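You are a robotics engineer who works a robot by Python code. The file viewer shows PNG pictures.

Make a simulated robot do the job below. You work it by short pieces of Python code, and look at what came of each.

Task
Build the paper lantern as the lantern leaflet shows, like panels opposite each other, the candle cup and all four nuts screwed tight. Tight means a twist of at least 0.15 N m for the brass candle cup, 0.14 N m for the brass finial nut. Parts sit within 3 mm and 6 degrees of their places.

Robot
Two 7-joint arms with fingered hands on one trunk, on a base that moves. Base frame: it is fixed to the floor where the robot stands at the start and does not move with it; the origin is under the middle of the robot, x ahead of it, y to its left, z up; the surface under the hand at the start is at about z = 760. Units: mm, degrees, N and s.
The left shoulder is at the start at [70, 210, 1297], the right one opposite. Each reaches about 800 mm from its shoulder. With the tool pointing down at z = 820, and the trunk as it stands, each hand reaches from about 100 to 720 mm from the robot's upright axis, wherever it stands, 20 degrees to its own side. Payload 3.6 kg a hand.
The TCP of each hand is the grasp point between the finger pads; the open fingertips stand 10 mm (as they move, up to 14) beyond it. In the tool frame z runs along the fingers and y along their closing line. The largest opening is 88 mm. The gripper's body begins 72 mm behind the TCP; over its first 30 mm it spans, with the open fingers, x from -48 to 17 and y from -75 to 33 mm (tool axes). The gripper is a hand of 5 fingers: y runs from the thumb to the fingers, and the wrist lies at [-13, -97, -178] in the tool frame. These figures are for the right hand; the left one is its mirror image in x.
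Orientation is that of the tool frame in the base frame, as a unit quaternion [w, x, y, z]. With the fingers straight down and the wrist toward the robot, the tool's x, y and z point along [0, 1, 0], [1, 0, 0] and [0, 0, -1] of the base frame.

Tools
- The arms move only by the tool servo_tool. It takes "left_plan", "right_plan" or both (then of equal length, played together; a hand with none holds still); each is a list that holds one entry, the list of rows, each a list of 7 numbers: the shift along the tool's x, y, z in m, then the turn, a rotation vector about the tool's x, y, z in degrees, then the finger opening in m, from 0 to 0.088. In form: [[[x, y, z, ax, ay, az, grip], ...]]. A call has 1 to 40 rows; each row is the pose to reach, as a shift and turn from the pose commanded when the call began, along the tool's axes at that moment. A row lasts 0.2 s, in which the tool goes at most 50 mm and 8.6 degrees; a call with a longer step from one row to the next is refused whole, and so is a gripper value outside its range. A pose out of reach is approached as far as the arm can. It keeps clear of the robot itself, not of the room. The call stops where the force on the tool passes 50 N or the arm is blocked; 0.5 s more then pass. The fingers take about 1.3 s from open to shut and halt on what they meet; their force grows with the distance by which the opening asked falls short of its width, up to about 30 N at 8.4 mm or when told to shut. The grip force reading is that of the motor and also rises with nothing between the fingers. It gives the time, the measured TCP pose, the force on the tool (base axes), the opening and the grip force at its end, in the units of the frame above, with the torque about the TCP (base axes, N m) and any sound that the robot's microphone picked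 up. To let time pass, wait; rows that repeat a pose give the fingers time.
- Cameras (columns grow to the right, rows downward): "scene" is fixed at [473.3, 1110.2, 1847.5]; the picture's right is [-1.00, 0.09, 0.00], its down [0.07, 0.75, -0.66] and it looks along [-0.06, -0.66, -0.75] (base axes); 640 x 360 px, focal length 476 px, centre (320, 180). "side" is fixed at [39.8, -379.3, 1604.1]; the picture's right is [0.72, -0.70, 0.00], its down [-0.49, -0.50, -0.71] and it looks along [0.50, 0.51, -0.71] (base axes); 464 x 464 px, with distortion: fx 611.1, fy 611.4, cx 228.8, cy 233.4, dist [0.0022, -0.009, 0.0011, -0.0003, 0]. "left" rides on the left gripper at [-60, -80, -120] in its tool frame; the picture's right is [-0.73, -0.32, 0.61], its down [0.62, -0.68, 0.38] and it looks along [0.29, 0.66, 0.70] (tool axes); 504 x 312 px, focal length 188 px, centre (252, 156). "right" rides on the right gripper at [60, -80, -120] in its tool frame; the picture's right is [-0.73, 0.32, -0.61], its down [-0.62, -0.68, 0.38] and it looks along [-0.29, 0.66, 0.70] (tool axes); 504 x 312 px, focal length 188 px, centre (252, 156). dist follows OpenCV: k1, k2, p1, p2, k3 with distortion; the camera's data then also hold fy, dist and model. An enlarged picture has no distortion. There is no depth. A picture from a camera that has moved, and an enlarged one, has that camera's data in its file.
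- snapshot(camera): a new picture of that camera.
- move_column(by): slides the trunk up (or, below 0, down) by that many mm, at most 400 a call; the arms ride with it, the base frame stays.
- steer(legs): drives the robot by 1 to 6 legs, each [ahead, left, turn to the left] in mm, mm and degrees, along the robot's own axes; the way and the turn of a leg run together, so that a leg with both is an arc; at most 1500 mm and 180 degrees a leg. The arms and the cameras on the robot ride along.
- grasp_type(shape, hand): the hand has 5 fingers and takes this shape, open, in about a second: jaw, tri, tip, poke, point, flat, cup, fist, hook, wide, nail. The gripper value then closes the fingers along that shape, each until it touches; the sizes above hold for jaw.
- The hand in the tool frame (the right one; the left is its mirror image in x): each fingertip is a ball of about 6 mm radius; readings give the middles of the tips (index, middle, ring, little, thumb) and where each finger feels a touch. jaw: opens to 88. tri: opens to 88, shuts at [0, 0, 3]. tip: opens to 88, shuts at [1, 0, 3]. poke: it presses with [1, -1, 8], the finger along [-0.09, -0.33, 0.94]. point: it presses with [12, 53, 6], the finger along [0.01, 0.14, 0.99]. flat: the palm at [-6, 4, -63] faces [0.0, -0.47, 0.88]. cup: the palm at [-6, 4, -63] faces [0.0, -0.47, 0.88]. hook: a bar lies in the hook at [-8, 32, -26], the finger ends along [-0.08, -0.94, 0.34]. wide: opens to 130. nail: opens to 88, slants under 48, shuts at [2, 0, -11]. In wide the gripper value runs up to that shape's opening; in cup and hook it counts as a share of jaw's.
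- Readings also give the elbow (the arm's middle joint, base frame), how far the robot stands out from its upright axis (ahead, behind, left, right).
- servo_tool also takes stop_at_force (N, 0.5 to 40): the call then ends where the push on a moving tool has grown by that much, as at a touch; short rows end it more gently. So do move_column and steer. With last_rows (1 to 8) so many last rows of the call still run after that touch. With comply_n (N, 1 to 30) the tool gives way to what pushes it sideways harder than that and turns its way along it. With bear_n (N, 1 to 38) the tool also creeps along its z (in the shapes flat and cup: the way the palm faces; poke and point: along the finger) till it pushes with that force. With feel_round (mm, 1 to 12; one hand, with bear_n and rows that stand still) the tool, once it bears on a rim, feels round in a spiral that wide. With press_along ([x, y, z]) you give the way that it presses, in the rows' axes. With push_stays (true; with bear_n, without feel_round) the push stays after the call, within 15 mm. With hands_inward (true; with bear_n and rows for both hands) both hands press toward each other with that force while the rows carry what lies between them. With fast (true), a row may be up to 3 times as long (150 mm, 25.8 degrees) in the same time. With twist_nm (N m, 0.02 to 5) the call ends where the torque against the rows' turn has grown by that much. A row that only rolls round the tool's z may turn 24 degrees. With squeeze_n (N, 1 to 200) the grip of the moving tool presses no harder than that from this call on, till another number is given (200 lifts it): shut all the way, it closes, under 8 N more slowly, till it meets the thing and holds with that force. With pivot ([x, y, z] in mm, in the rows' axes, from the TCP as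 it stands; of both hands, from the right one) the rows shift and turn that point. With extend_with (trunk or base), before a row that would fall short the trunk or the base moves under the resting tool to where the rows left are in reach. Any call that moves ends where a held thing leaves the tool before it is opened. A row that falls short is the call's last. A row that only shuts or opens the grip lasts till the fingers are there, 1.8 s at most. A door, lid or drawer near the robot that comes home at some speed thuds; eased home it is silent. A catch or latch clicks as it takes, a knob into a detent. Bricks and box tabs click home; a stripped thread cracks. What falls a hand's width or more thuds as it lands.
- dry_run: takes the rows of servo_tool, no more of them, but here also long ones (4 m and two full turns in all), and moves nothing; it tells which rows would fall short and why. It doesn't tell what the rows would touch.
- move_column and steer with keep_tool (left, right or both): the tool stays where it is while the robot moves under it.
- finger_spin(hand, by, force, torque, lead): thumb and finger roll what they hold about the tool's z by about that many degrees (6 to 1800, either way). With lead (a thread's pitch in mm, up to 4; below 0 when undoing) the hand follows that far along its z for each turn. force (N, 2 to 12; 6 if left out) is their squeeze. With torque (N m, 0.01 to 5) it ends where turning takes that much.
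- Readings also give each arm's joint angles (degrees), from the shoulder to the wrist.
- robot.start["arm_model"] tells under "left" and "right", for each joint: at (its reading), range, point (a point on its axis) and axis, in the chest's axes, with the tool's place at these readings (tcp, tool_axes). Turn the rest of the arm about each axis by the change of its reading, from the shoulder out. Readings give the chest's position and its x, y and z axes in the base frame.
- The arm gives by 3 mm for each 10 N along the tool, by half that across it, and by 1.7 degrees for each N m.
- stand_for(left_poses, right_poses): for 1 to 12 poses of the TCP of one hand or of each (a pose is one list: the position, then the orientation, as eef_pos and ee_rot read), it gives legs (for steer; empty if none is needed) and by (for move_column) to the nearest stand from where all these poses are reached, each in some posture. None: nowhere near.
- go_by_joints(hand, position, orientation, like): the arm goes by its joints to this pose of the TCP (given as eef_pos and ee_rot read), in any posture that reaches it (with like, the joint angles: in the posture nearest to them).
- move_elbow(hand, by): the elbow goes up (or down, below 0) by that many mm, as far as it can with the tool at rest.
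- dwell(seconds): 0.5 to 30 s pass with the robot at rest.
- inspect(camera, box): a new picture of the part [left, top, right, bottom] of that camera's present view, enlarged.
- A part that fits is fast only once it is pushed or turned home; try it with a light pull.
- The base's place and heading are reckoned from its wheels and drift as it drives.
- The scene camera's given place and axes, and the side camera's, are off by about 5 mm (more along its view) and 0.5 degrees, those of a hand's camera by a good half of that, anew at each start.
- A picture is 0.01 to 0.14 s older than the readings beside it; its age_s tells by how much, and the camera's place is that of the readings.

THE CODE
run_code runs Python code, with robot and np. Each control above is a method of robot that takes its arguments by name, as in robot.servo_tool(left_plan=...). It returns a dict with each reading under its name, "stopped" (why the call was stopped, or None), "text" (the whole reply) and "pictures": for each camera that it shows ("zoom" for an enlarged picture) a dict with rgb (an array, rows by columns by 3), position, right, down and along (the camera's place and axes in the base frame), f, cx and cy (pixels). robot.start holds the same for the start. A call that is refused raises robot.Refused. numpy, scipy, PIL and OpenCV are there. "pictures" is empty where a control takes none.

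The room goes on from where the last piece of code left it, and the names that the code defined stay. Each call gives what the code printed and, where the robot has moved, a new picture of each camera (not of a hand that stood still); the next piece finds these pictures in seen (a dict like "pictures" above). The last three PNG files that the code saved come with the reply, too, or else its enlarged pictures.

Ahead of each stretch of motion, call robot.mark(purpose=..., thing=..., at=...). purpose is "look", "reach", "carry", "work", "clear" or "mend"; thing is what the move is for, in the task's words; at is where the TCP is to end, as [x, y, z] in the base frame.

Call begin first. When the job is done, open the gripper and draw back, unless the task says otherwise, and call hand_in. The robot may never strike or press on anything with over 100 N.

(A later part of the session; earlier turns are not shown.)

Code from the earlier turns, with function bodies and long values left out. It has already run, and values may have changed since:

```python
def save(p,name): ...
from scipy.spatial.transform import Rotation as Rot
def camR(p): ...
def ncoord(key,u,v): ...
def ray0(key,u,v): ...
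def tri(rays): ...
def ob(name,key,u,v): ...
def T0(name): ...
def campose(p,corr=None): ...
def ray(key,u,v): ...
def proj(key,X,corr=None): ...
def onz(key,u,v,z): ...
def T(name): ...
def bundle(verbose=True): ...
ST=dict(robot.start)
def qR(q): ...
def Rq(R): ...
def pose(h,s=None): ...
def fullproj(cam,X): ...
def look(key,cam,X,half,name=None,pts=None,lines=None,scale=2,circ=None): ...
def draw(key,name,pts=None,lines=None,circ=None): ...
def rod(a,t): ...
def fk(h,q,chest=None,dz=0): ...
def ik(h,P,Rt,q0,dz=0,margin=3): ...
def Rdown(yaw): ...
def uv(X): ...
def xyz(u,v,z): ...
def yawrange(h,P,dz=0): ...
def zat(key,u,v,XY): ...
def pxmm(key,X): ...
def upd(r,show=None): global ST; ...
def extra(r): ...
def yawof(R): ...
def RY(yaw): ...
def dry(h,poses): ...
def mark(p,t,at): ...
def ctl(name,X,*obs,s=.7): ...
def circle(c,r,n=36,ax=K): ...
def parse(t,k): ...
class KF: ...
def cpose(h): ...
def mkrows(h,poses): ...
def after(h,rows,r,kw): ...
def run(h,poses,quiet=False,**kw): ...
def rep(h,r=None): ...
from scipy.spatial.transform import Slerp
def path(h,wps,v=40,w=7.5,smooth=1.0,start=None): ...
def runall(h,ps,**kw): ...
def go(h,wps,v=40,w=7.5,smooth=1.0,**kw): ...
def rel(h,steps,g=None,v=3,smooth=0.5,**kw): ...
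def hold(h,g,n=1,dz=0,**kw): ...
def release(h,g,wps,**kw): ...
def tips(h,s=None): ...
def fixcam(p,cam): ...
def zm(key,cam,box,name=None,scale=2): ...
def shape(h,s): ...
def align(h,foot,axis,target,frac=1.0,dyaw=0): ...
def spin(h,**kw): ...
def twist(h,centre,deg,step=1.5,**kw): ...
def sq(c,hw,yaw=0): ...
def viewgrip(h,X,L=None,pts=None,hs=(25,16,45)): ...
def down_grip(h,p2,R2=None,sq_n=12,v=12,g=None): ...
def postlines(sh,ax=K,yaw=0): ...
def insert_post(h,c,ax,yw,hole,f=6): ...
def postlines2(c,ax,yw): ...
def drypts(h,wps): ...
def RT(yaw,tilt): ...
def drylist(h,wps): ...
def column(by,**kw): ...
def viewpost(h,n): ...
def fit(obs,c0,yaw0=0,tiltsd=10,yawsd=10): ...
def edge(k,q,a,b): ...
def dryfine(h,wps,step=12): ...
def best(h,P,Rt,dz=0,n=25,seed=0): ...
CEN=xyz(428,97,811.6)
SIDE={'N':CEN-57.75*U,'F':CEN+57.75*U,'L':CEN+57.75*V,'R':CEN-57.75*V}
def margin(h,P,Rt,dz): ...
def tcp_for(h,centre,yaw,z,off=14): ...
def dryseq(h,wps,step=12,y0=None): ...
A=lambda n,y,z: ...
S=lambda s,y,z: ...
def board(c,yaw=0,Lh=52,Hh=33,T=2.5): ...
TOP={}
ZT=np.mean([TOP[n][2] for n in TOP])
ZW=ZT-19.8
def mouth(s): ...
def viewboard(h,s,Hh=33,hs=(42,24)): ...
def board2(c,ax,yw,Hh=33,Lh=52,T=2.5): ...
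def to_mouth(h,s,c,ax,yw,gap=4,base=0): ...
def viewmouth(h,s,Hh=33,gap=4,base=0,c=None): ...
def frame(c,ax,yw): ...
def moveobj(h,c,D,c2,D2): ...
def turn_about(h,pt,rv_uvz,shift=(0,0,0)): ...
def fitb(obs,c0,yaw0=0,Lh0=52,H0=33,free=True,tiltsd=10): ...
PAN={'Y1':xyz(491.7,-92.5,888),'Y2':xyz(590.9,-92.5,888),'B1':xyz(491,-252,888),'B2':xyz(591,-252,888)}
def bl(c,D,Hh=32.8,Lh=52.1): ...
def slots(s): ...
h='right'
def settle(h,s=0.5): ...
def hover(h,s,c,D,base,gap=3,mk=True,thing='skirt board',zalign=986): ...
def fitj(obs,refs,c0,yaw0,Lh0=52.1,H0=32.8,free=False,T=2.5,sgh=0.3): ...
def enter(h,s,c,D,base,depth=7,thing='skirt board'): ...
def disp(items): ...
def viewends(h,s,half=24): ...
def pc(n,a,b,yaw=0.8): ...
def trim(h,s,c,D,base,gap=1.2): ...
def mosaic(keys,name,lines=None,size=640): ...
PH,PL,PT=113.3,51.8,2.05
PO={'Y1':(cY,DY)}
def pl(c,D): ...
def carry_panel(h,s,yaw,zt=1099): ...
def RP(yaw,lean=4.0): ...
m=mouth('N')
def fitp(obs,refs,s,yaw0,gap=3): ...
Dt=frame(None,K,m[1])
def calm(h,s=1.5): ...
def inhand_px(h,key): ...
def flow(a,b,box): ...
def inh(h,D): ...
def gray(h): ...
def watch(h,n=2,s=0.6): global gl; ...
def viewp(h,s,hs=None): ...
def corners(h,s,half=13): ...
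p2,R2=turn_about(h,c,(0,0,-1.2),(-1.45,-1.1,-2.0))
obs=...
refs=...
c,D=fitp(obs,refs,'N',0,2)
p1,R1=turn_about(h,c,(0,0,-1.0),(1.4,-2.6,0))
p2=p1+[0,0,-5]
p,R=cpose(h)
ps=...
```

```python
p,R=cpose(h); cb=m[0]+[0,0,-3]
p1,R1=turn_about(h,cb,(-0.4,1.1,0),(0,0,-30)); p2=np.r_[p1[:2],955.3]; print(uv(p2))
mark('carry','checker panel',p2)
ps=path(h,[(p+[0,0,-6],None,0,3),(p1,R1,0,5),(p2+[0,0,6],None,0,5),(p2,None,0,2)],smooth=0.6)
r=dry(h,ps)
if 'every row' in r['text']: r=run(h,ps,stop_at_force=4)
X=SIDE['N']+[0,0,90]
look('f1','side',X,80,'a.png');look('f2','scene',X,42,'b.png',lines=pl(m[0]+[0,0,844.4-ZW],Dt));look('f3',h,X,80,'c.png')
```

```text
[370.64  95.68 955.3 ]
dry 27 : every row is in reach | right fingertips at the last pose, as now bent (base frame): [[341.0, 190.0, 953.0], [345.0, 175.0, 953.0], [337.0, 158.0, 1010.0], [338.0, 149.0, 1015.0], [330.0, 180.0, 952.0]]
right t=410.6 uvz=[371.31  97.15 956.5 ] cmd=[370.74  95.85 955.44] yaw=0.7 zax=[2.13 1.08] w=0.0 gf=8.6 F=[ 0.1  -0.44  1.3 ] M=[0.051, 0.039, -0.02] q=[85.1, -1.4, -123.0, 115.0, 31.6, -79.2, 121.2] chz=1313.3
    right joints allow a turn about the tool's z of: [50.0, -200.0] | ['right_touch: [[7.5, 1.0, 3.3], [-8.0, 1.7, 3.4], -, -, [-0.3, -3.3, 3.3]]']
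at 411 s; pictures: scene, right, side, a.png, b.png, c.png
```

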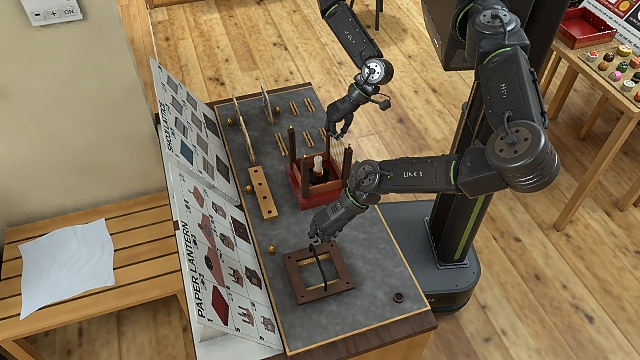

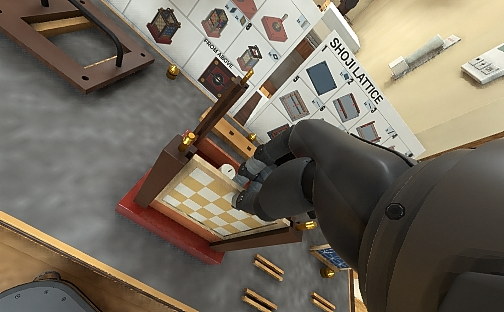

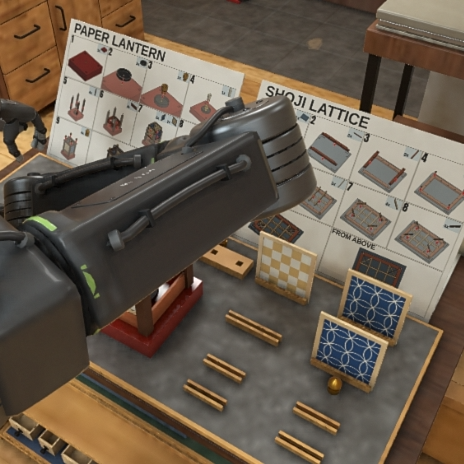

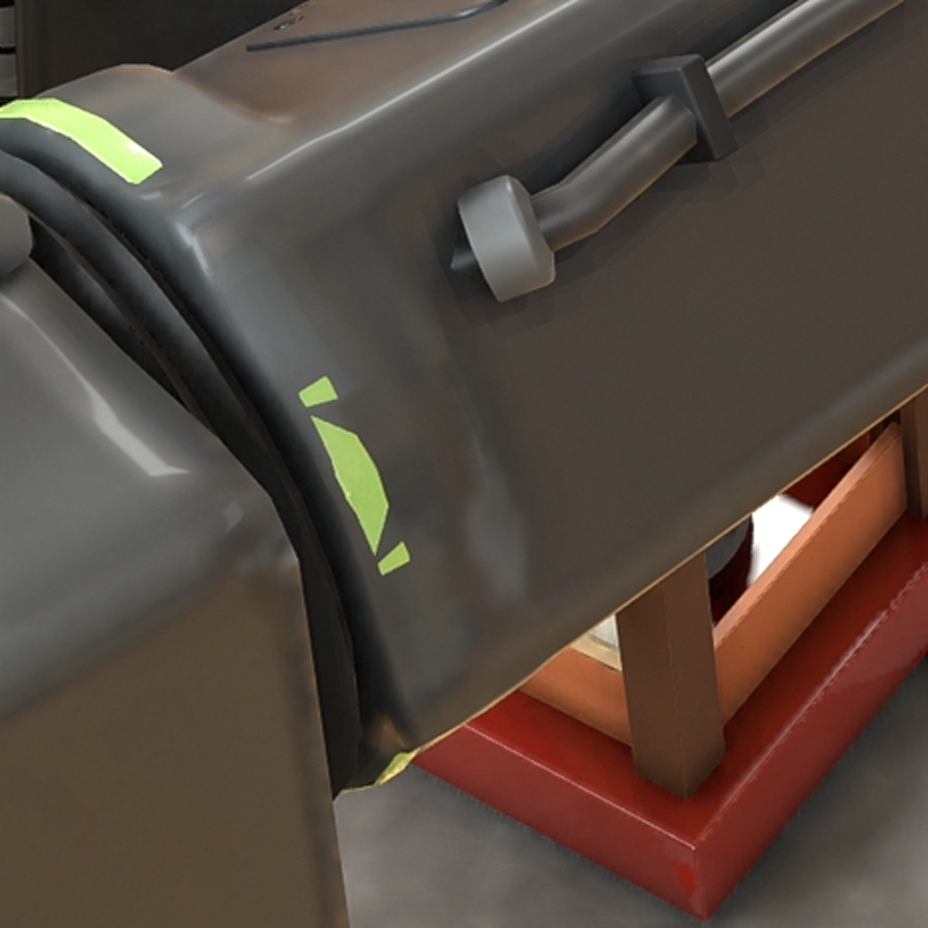

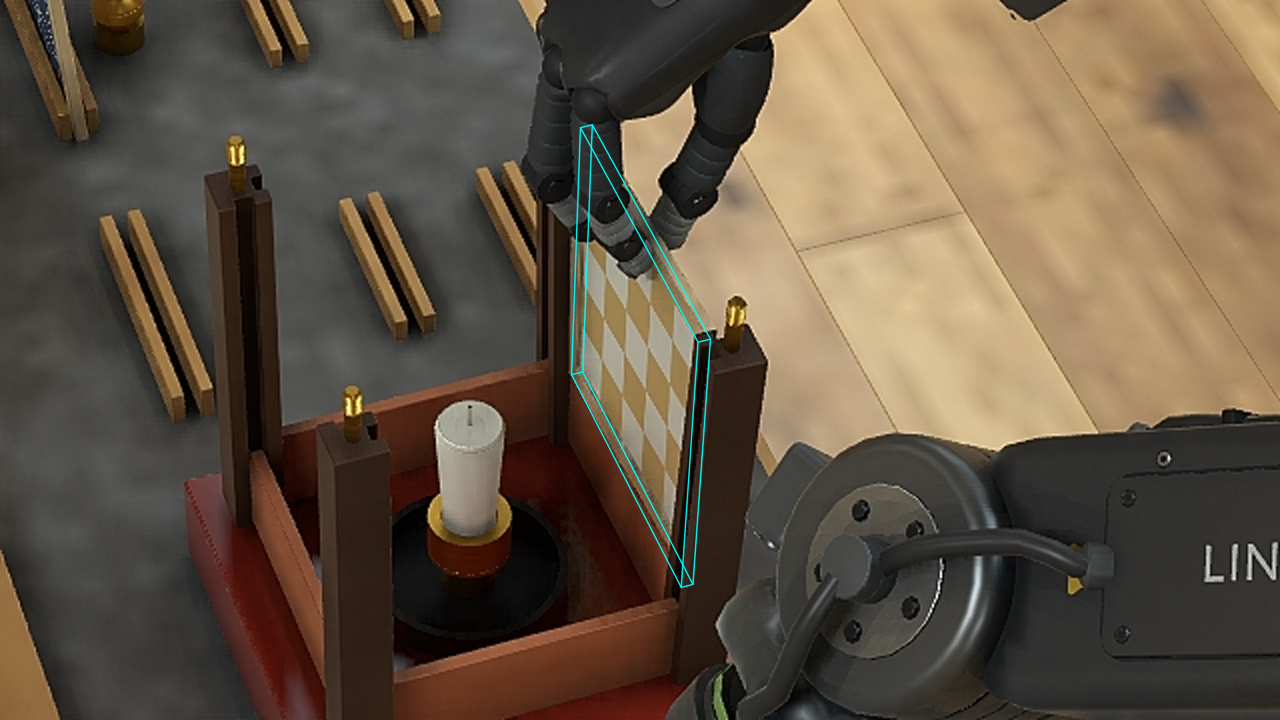

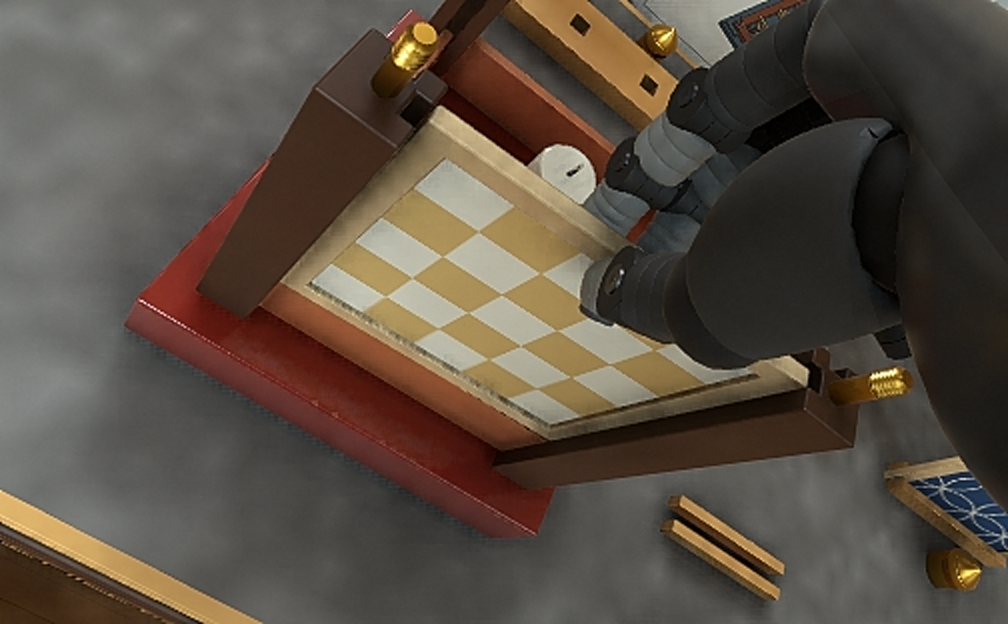

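```python
look('k3','scene',TOP['NL']+[0,0,-20],10,'a.png',pts=list(TOP.values()),lines=pl(m[0]+[0,0,844.4-ZW],Dt))
look('h2',h,TOP['NL']+[0,0,-18],26,'b.png',pts=list(TOP.values()));look('h1',h,TOP['NR']+[0,0,-18],24,'c.png',pts=list(TOP.values()))
```

```text
at 411 s; pictures: a.png, b.png, c.png
```

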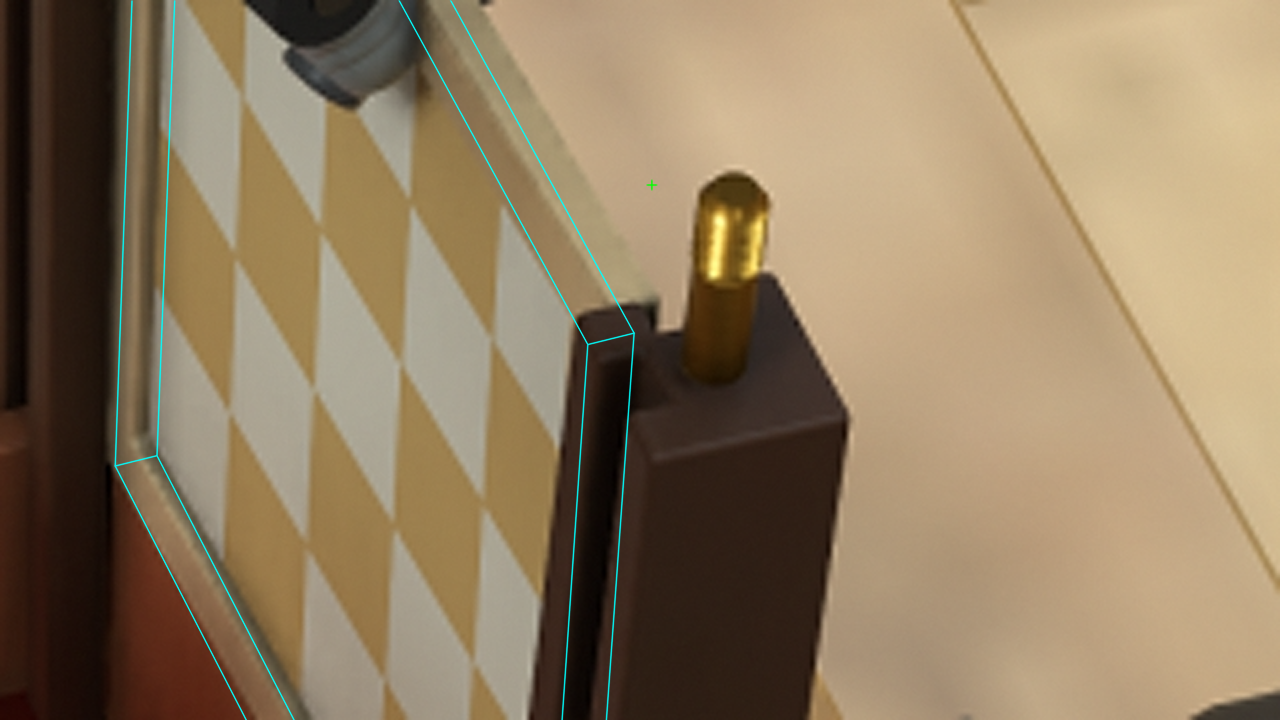

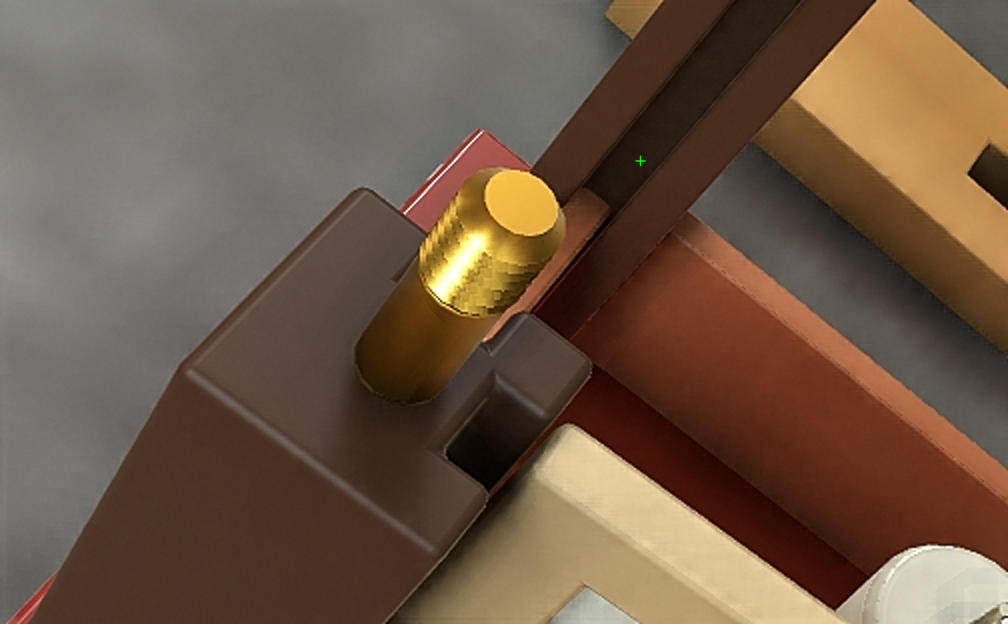

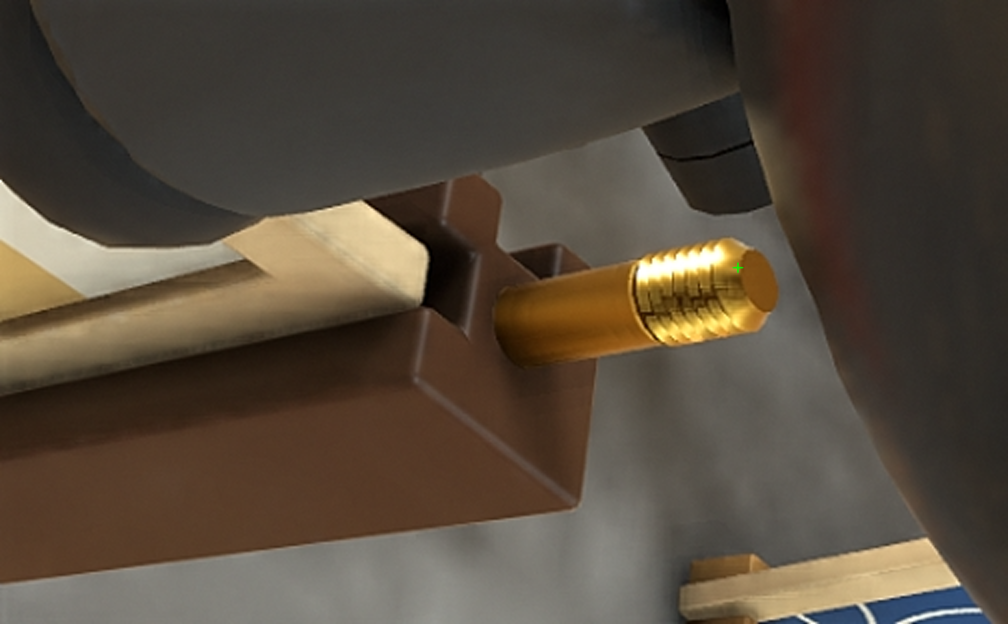

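```python
obs=[('k3',(657,298),(-1,1,1)),('k3',(107,462),(1,-1,0)),('k3',(246,718),(1,1,0),(1,-1,0)),('k3',(486,5),(-1,1,1),(-1,-1,1)),('k3',(112,5),(1,-1,0),(1,-1,1)),
('h2',(536,468),(-1,1,1)),('h2',(567,422),(1,1,1)),('h1',(423,309),(-1,-1,1)),('h1',(429,250),(1,-1,1)),('f3',(283,283),(-1,1,0),(-1,-1,0)),('f3',(545,438),(-1,1,0),(-1,-1,0))]
def sk(n,a,b): return np.r_[pc(n,a,b)[:2],811.6]
refs=[('f3',(197,290),sk('NL',-8.6,8.6)),('f3',(245,318),sk('NL',-8.6,-8.6)),('f3',(495,464),sk('NR',-8.6,8.6)),('f3',(528,488),sk('NR',-8.6,-8.6))]
c,D=fitj(obs,refs,m[0]+[0,0,-116],0,Lh0=PL,H0=PH,T=PT); t=c+D[:,2]*PH; print('top ends',uv(t+D[:,1]*PL),uv(t-D[:,1]*PL)); inh(h,D)
print('NL',uv(onz('k3',734,196,ZT)),uv(onz('h2',522,202,ZT)),'NR',uv(onz('h1',760,280,ZT)))
x,e=tri([ray('k3',734,196),ray('h2',522,202)]);print(uv(x),e)
look('h3',h,xyz(370,148,860),24,'a.png')
```

```text
fit [369.52  94.04 844.46] lean [-0.12 -0.68] yaw 2.6 Lh,H [ 51.83 113.31] cam [ 1.26  0.74  0.85  0.24  0.06 -0.57] sd [0.19 0.49 0.43 0.15 0.16 0.16 0.05 0.05] res [0.1 0.1 0.5 0.6 0.8 0.2 0.2 0.3 0.1 0.1 0.7 0.4 0.2 1.  0.9]
 ends [367.19 145.81 845.07] [371.85  42.27 843.85]
top ends [366.96 144.44 958.36] [371.61  40.95 957.14]
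in hand [ 2.02 -0.34 -1.85]
NL [364.04 156.36 980.75] [362.46 156.22 980.75] NR [371.85  35.6  980.75]
[363.52 155.98 979.88] [0.4, 0.4]
at 411 s; pictures: a.png
```

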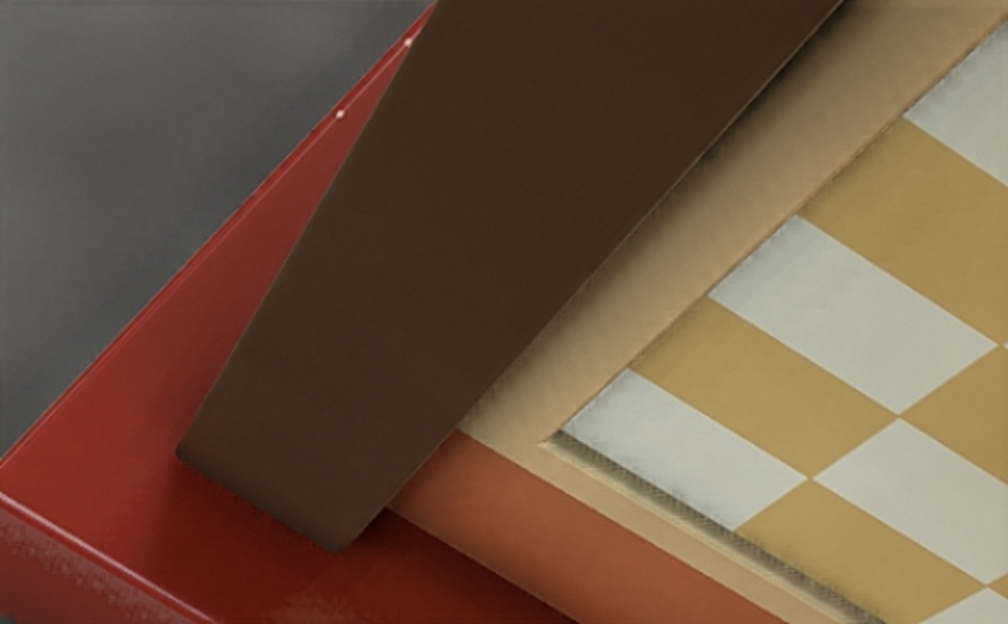

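```python
p1,R1=turn_about(h,c,(0,0,-2.0),(1.3,0.3,1.0)); mark('mend','checker panel',p1)
go(h,[(p1,R1,0,0.7)],w=0.7,smooth=0.5); calm(h,0.6)
look('k3','scene',TOP['NL']+[0,0,-20],10,'a.png',pts=list(TOP.values()),lines=pl(m[0]+[0,0,844.4-ZW],Dt))
look('h2',h,TOP['NL']+[0,0,-18],26,'b.png',pts=list(TOP.values()));look('h1',h,TOP['NR']+[0,0,-18],24,'c.png',pts=list(TOP.values()))
```

```text
right t=411.6 uvz=[372.36  95.14 957.  ] cmd=[372.13  96.   956.5 ] yaw=-1.3 zax=[2.17 1.  ] w=0.0 gf=8.9 F=[ 0.02  0.1  -1.6 ] M=[0.019, -0.005, -0.04] q=[84.6, -1.5, -122.4, 114.7, 32.3, -80.4, 122.0] chz=1313.2
    right joints allow a turn about the tool's z of: [40.0, -200.0] | ['right_touch: [[7.3, 1.5, 3.4], [-8.3, 2.1, 2.7], -, -, [-0.2, -3.4, 2.9]]']
  calm [7.6, 5.5, 3.2] [-8.3, 6.2, 3.0] [-0.3, -7.1, 2.1]
at 412 s; pictures: scene, side, a.png, b.png, c.png
```

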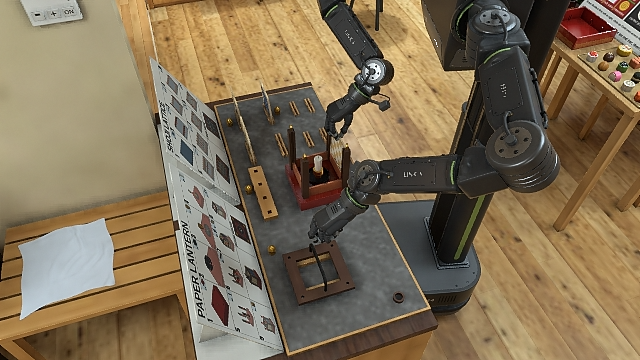

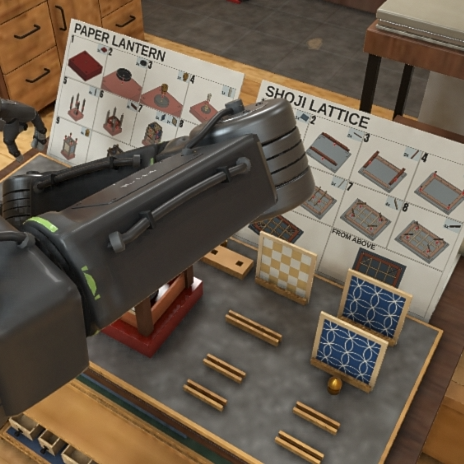

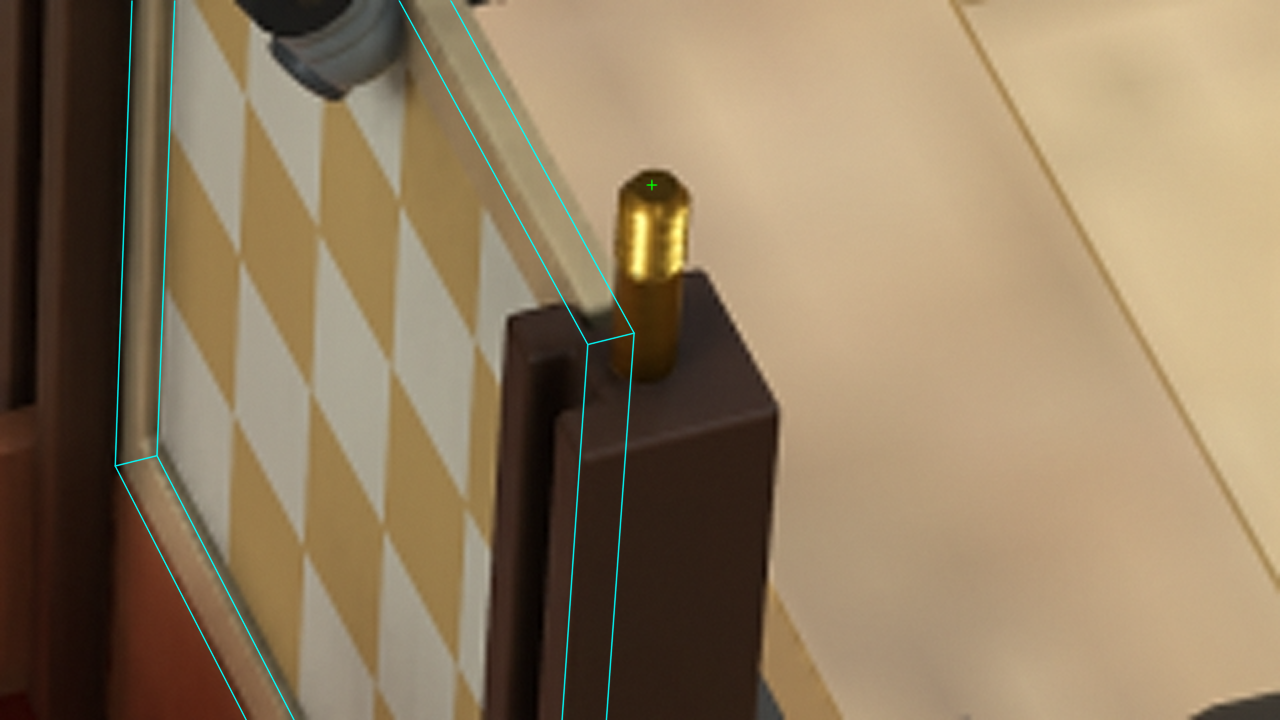

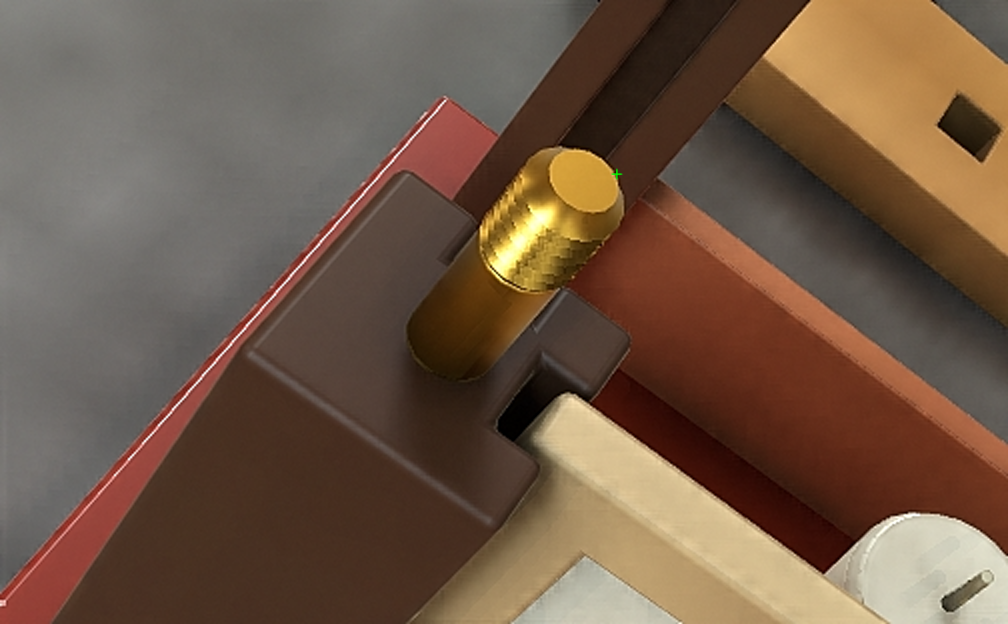

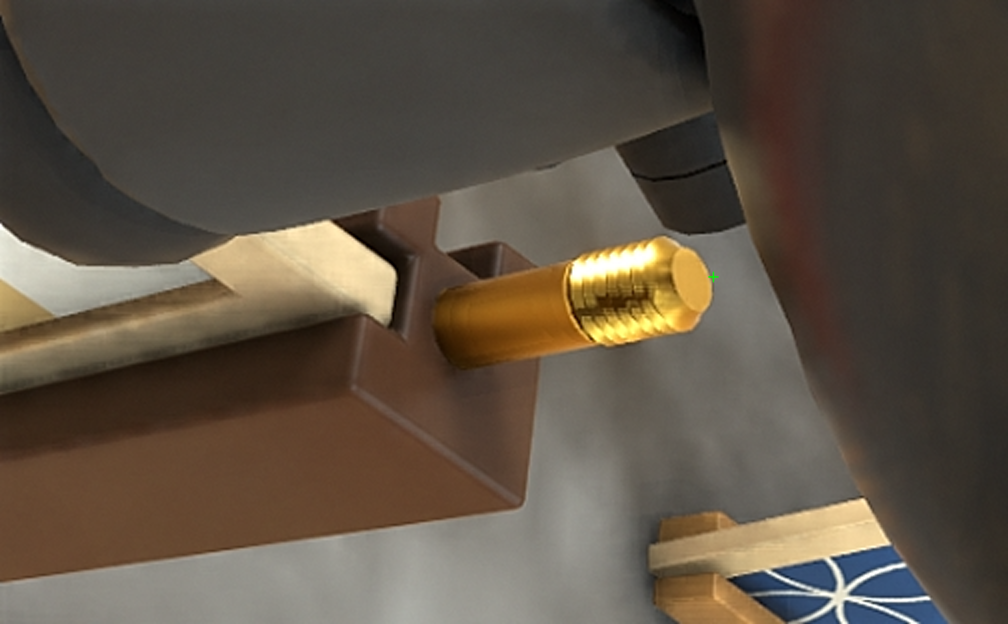

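```python
p,R=cpose(h); p0=p+[0,0,-0.8]; top=np.r_[p[:2],1003]
Pg=PAN['Y2']+xyz(1.0,0,-3.0); Rg=RY(0)
ps1=[(p0,R,0),(p0,R,16)]+path(h,[(top,None,16,20)],start=(p0,R,16),smooth=0.6)
w2=[(top+xyz(20,-20,8),None,18),(xyz(560,-65,995),Rg,22),(Pg+[0,0,50],None,22),(Pg+[0,0,20],None,22,15)]
r=dry(h,ps1+path(h,w2,start=ps1[-1]))
if 'every row' in r['text']:
    mark('clear','checker panel',top); run(h,ps1)
    mark('reach','checker panel',Pg); go(h,w2)
cs=[(t,6) for t in tips(h)[[0,1,4]]]
look('f1','scene',CEN+[0,0,100],42,'a.png',pts=list(TOP.values()))
look('f2','scene',PAN['Y2'],22,'b.png',lines=pl(*PO['Y2']),circ=cs);look('f3',h,PAN['Y2'],90,'c.png',lines=pl(*PO['Y2']),circ=cs)
```

```text
dry 19 : every row is in reach | right fingertips at the last pose, as now bent (base frame): [[603.0, 62.0, 902.0], [607.0, 47.0, 902.0], [601.0, 31.0, 960.0], [602.0, 22.0, 965.0], [593.0, 52.0, 902.0]]
right t=414.9 uvz=[ 371.19   97.07 1003.5 ] cmd=[ 372.06   96.03 1003.05] yaw=-1.2 zax=[2.18 1.01] w=16.8 gf=0.1 F=[ 0.44 -0.73 -0.7 ] M=[0.015, -0.024, 0.01] q=[92.8, -1.3, -118.6, 119.8, 40.1, -81.1, 122.6] chz=1310.3
    right joints allow a turn about the tool's z of: [40.0, -170.0] | []
right t=418.0 uvz=[593.54 -93.01 904.2 ] cmd=[594.58 -92.39 904.52] yaw=-0.1 zax=[-0.05  0.  ] w=21.8 gf=0.1 F=[-0.48 -0.29 -0.2 ] M=[0.041, -0.041, 0.0] q=[80.4, 13.3, -121.1, 68.0, 48.7, -35.2, 75.3] chz=1313.4
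    right joints allow a turn about the tool's z of: [70.0, -20.0] | []
at 418 s; pictures: scene, right, side, a.png, b.png, c.png
```

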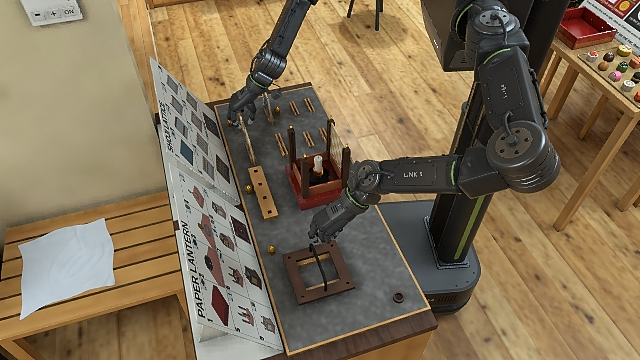

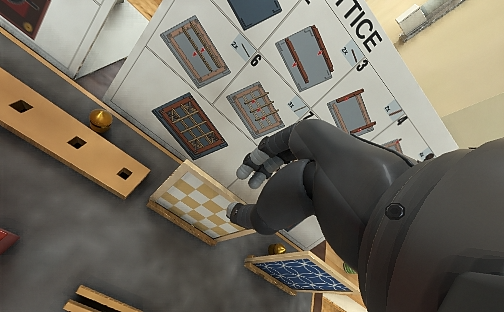

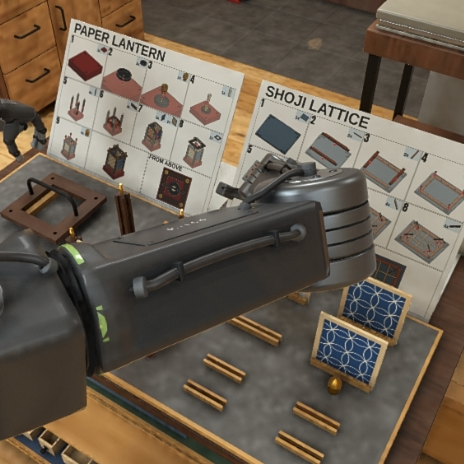

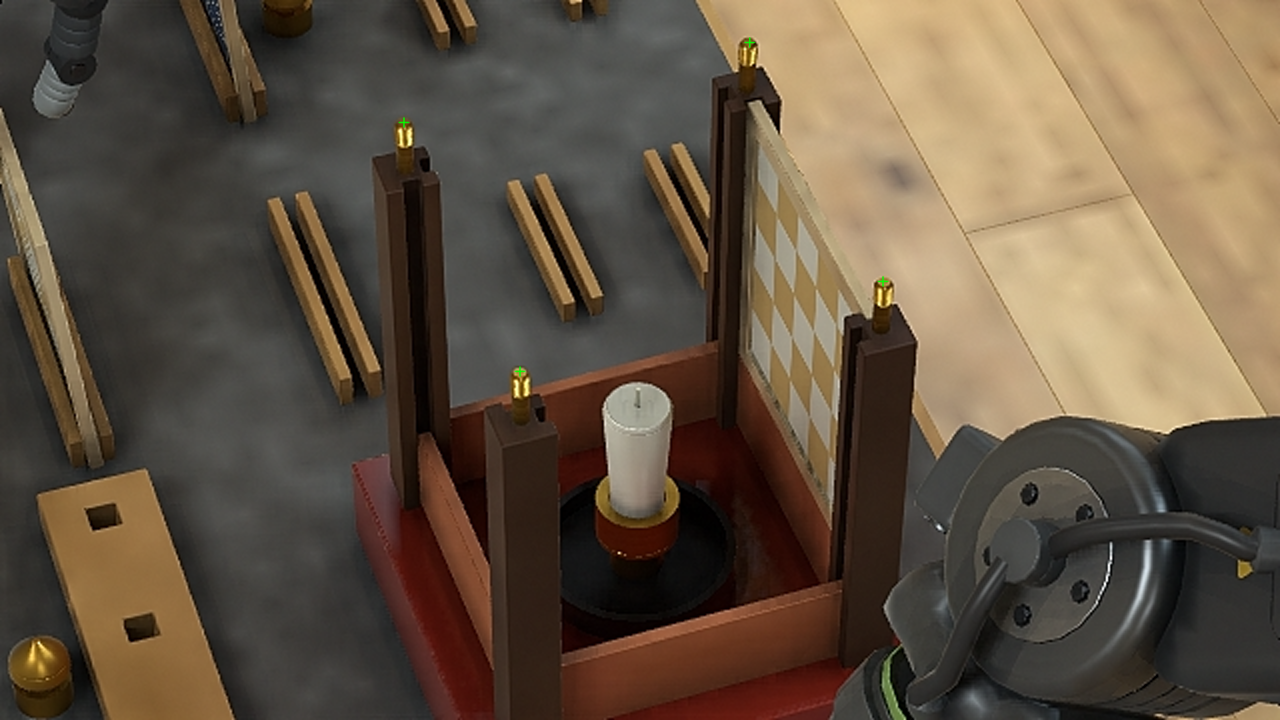

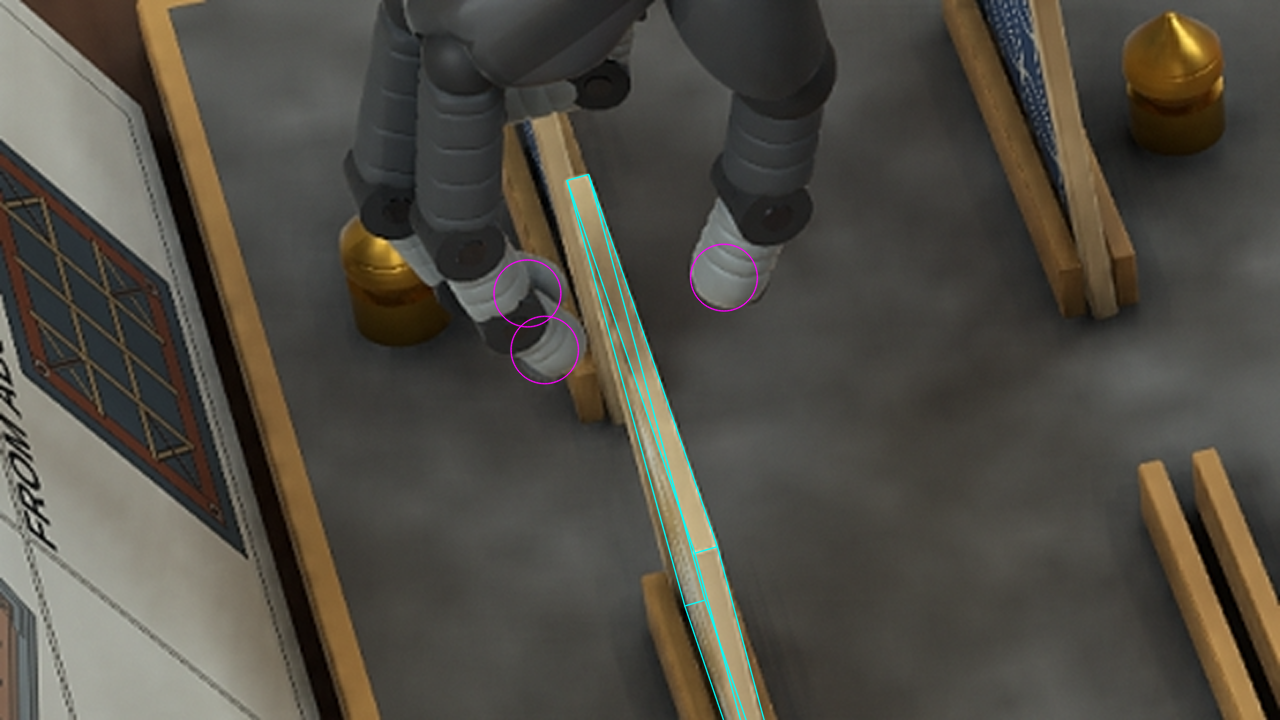

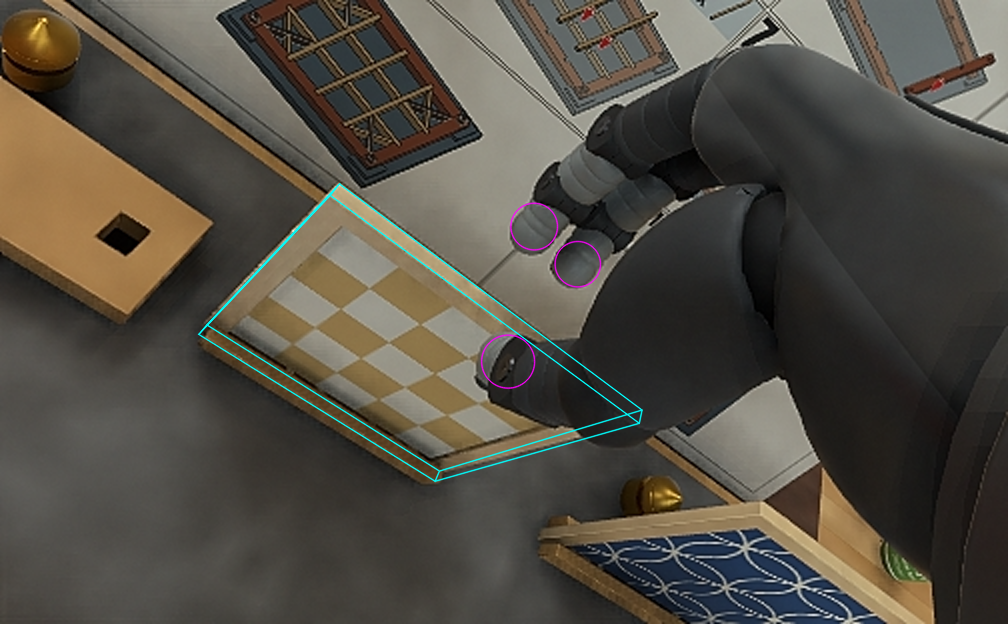

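```python
down_grip(h,Pg,Rg,sq_n=8,v=10,g=18); calm(h,0.6)
look('f3',h,PAN['Y2']-[0,0,30],90,'c.png',lines=pl(*PO['Y2']))
ok=ST[h+'_gripper_force']>5 and 'right_touch: [[' in ST['text']
p,R=cpose(h); m=mouth('F'); Rt=RP(m[1],2.5); Pl=np.r_[(m[0]+xyz(0.5,0,0))[:2],1098]
wps=[(p+xyz(1,0,18),None,0,8),(p+xyz(0,0,50),None,0,25),(xyz(530,-60,1090),Rt,0),(xyz(505,-20,1107),None,0),(np.r_[(Pl-xyz(0,15,0))[:2],1106],None,0),(Pl,None,0,12)]
ps=path(h,wps,v=35); r=dry(h,ps+path(h,[(np.r_[Pl[:2],955],None,0,30)],start=ps[-1]))
if ok and 'every row' in r['text']:
    mark('carry','checker panel',Pl); run(h,ps); gl=gray(h); watch(h,2,1.0)
    viewp(h,'F'); look('g1','side',m[0]+[0,0,60],75,'c.png',pts=list(TOP.values()))
```

```text
right t=420.5 uvz=[596.1  -90.14 884.3 ] cmd=[595.52 -91.42 884.65] yaw=-0.0 zax=[0.   0.02] w=1.0 gf=8.0 F=[-1.12  0.07  0.2 ] M=[-0.019, -0.036, 0.02] q=[76.0, 12.0, -118.5, 63.3, 47.1, -34.3, 73.1] chz=1313.5
    right joints allow a turn about the tool's z of: [70.0, -20.0] | ['right_touch: [[7.5, 2.1, 3.3], [-7.6, 2.0, 2.9], -, -, [-0.1, -3.0, 3.6]]']
    tips [8.4, 6.3, 4.1] [-7.4, 6.1, 3.1] [-0.6, -8.0, 2.0]
  calm [8.5, 4.7, 3.9] [-8.3, 5.8, 2.9] [0.3, -7.8, 2.1]
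dry 24 : every row is in reach | right fingertips at the last pose, as now bent (base frame): [[452.0, 220.0, 952.0], [457.0, 204.0, 952.0], [446.0, 188.0, 1007.0], [447.0, 179.0, 1012.0], [441.0, 209.0, 952.0]]
right t=425.0 uvz=[ 487.39   97.88 1099.1 ] cmd=[ 487.09   97.53 1098.43] yaw=0.8 zax=[2.51 0.04] w=0.0 gf=7.6 F=[-0.49  0.53  0.  ] M=[-0.041, -0.0, 0.01] q=[99.5, 2.9, -106.5, 102.5, 54.3, -71.8, 95.8] chz=1316.7
    right joints allow a turn about the tool's z of: [50.0, -130.0] | ['right_touch: [[7.3, 1.5, 3.8], [-6.3, 2.2, 2.9], -, -, [1.1, -3.0, 2.7]]']
   flow [-0.02  0.01] [0.03 0.03]
  calm [7.9, 5.2, 3.3] [-6.3, 5.2, 2.9] [1.0, -6.8, 3.1]
   flow [0.14 0.06] [0.33 0.01]
  calm [7.9, 5.2, 3.3] [-6.3, 5.2, 2.9] [1.0, -6.8, 3.1]
   flow [ 0.17 -0.  ] [0.11 0.04]
at 427 s; pictures: scene, right, side, a.png, b.png, c.png
```

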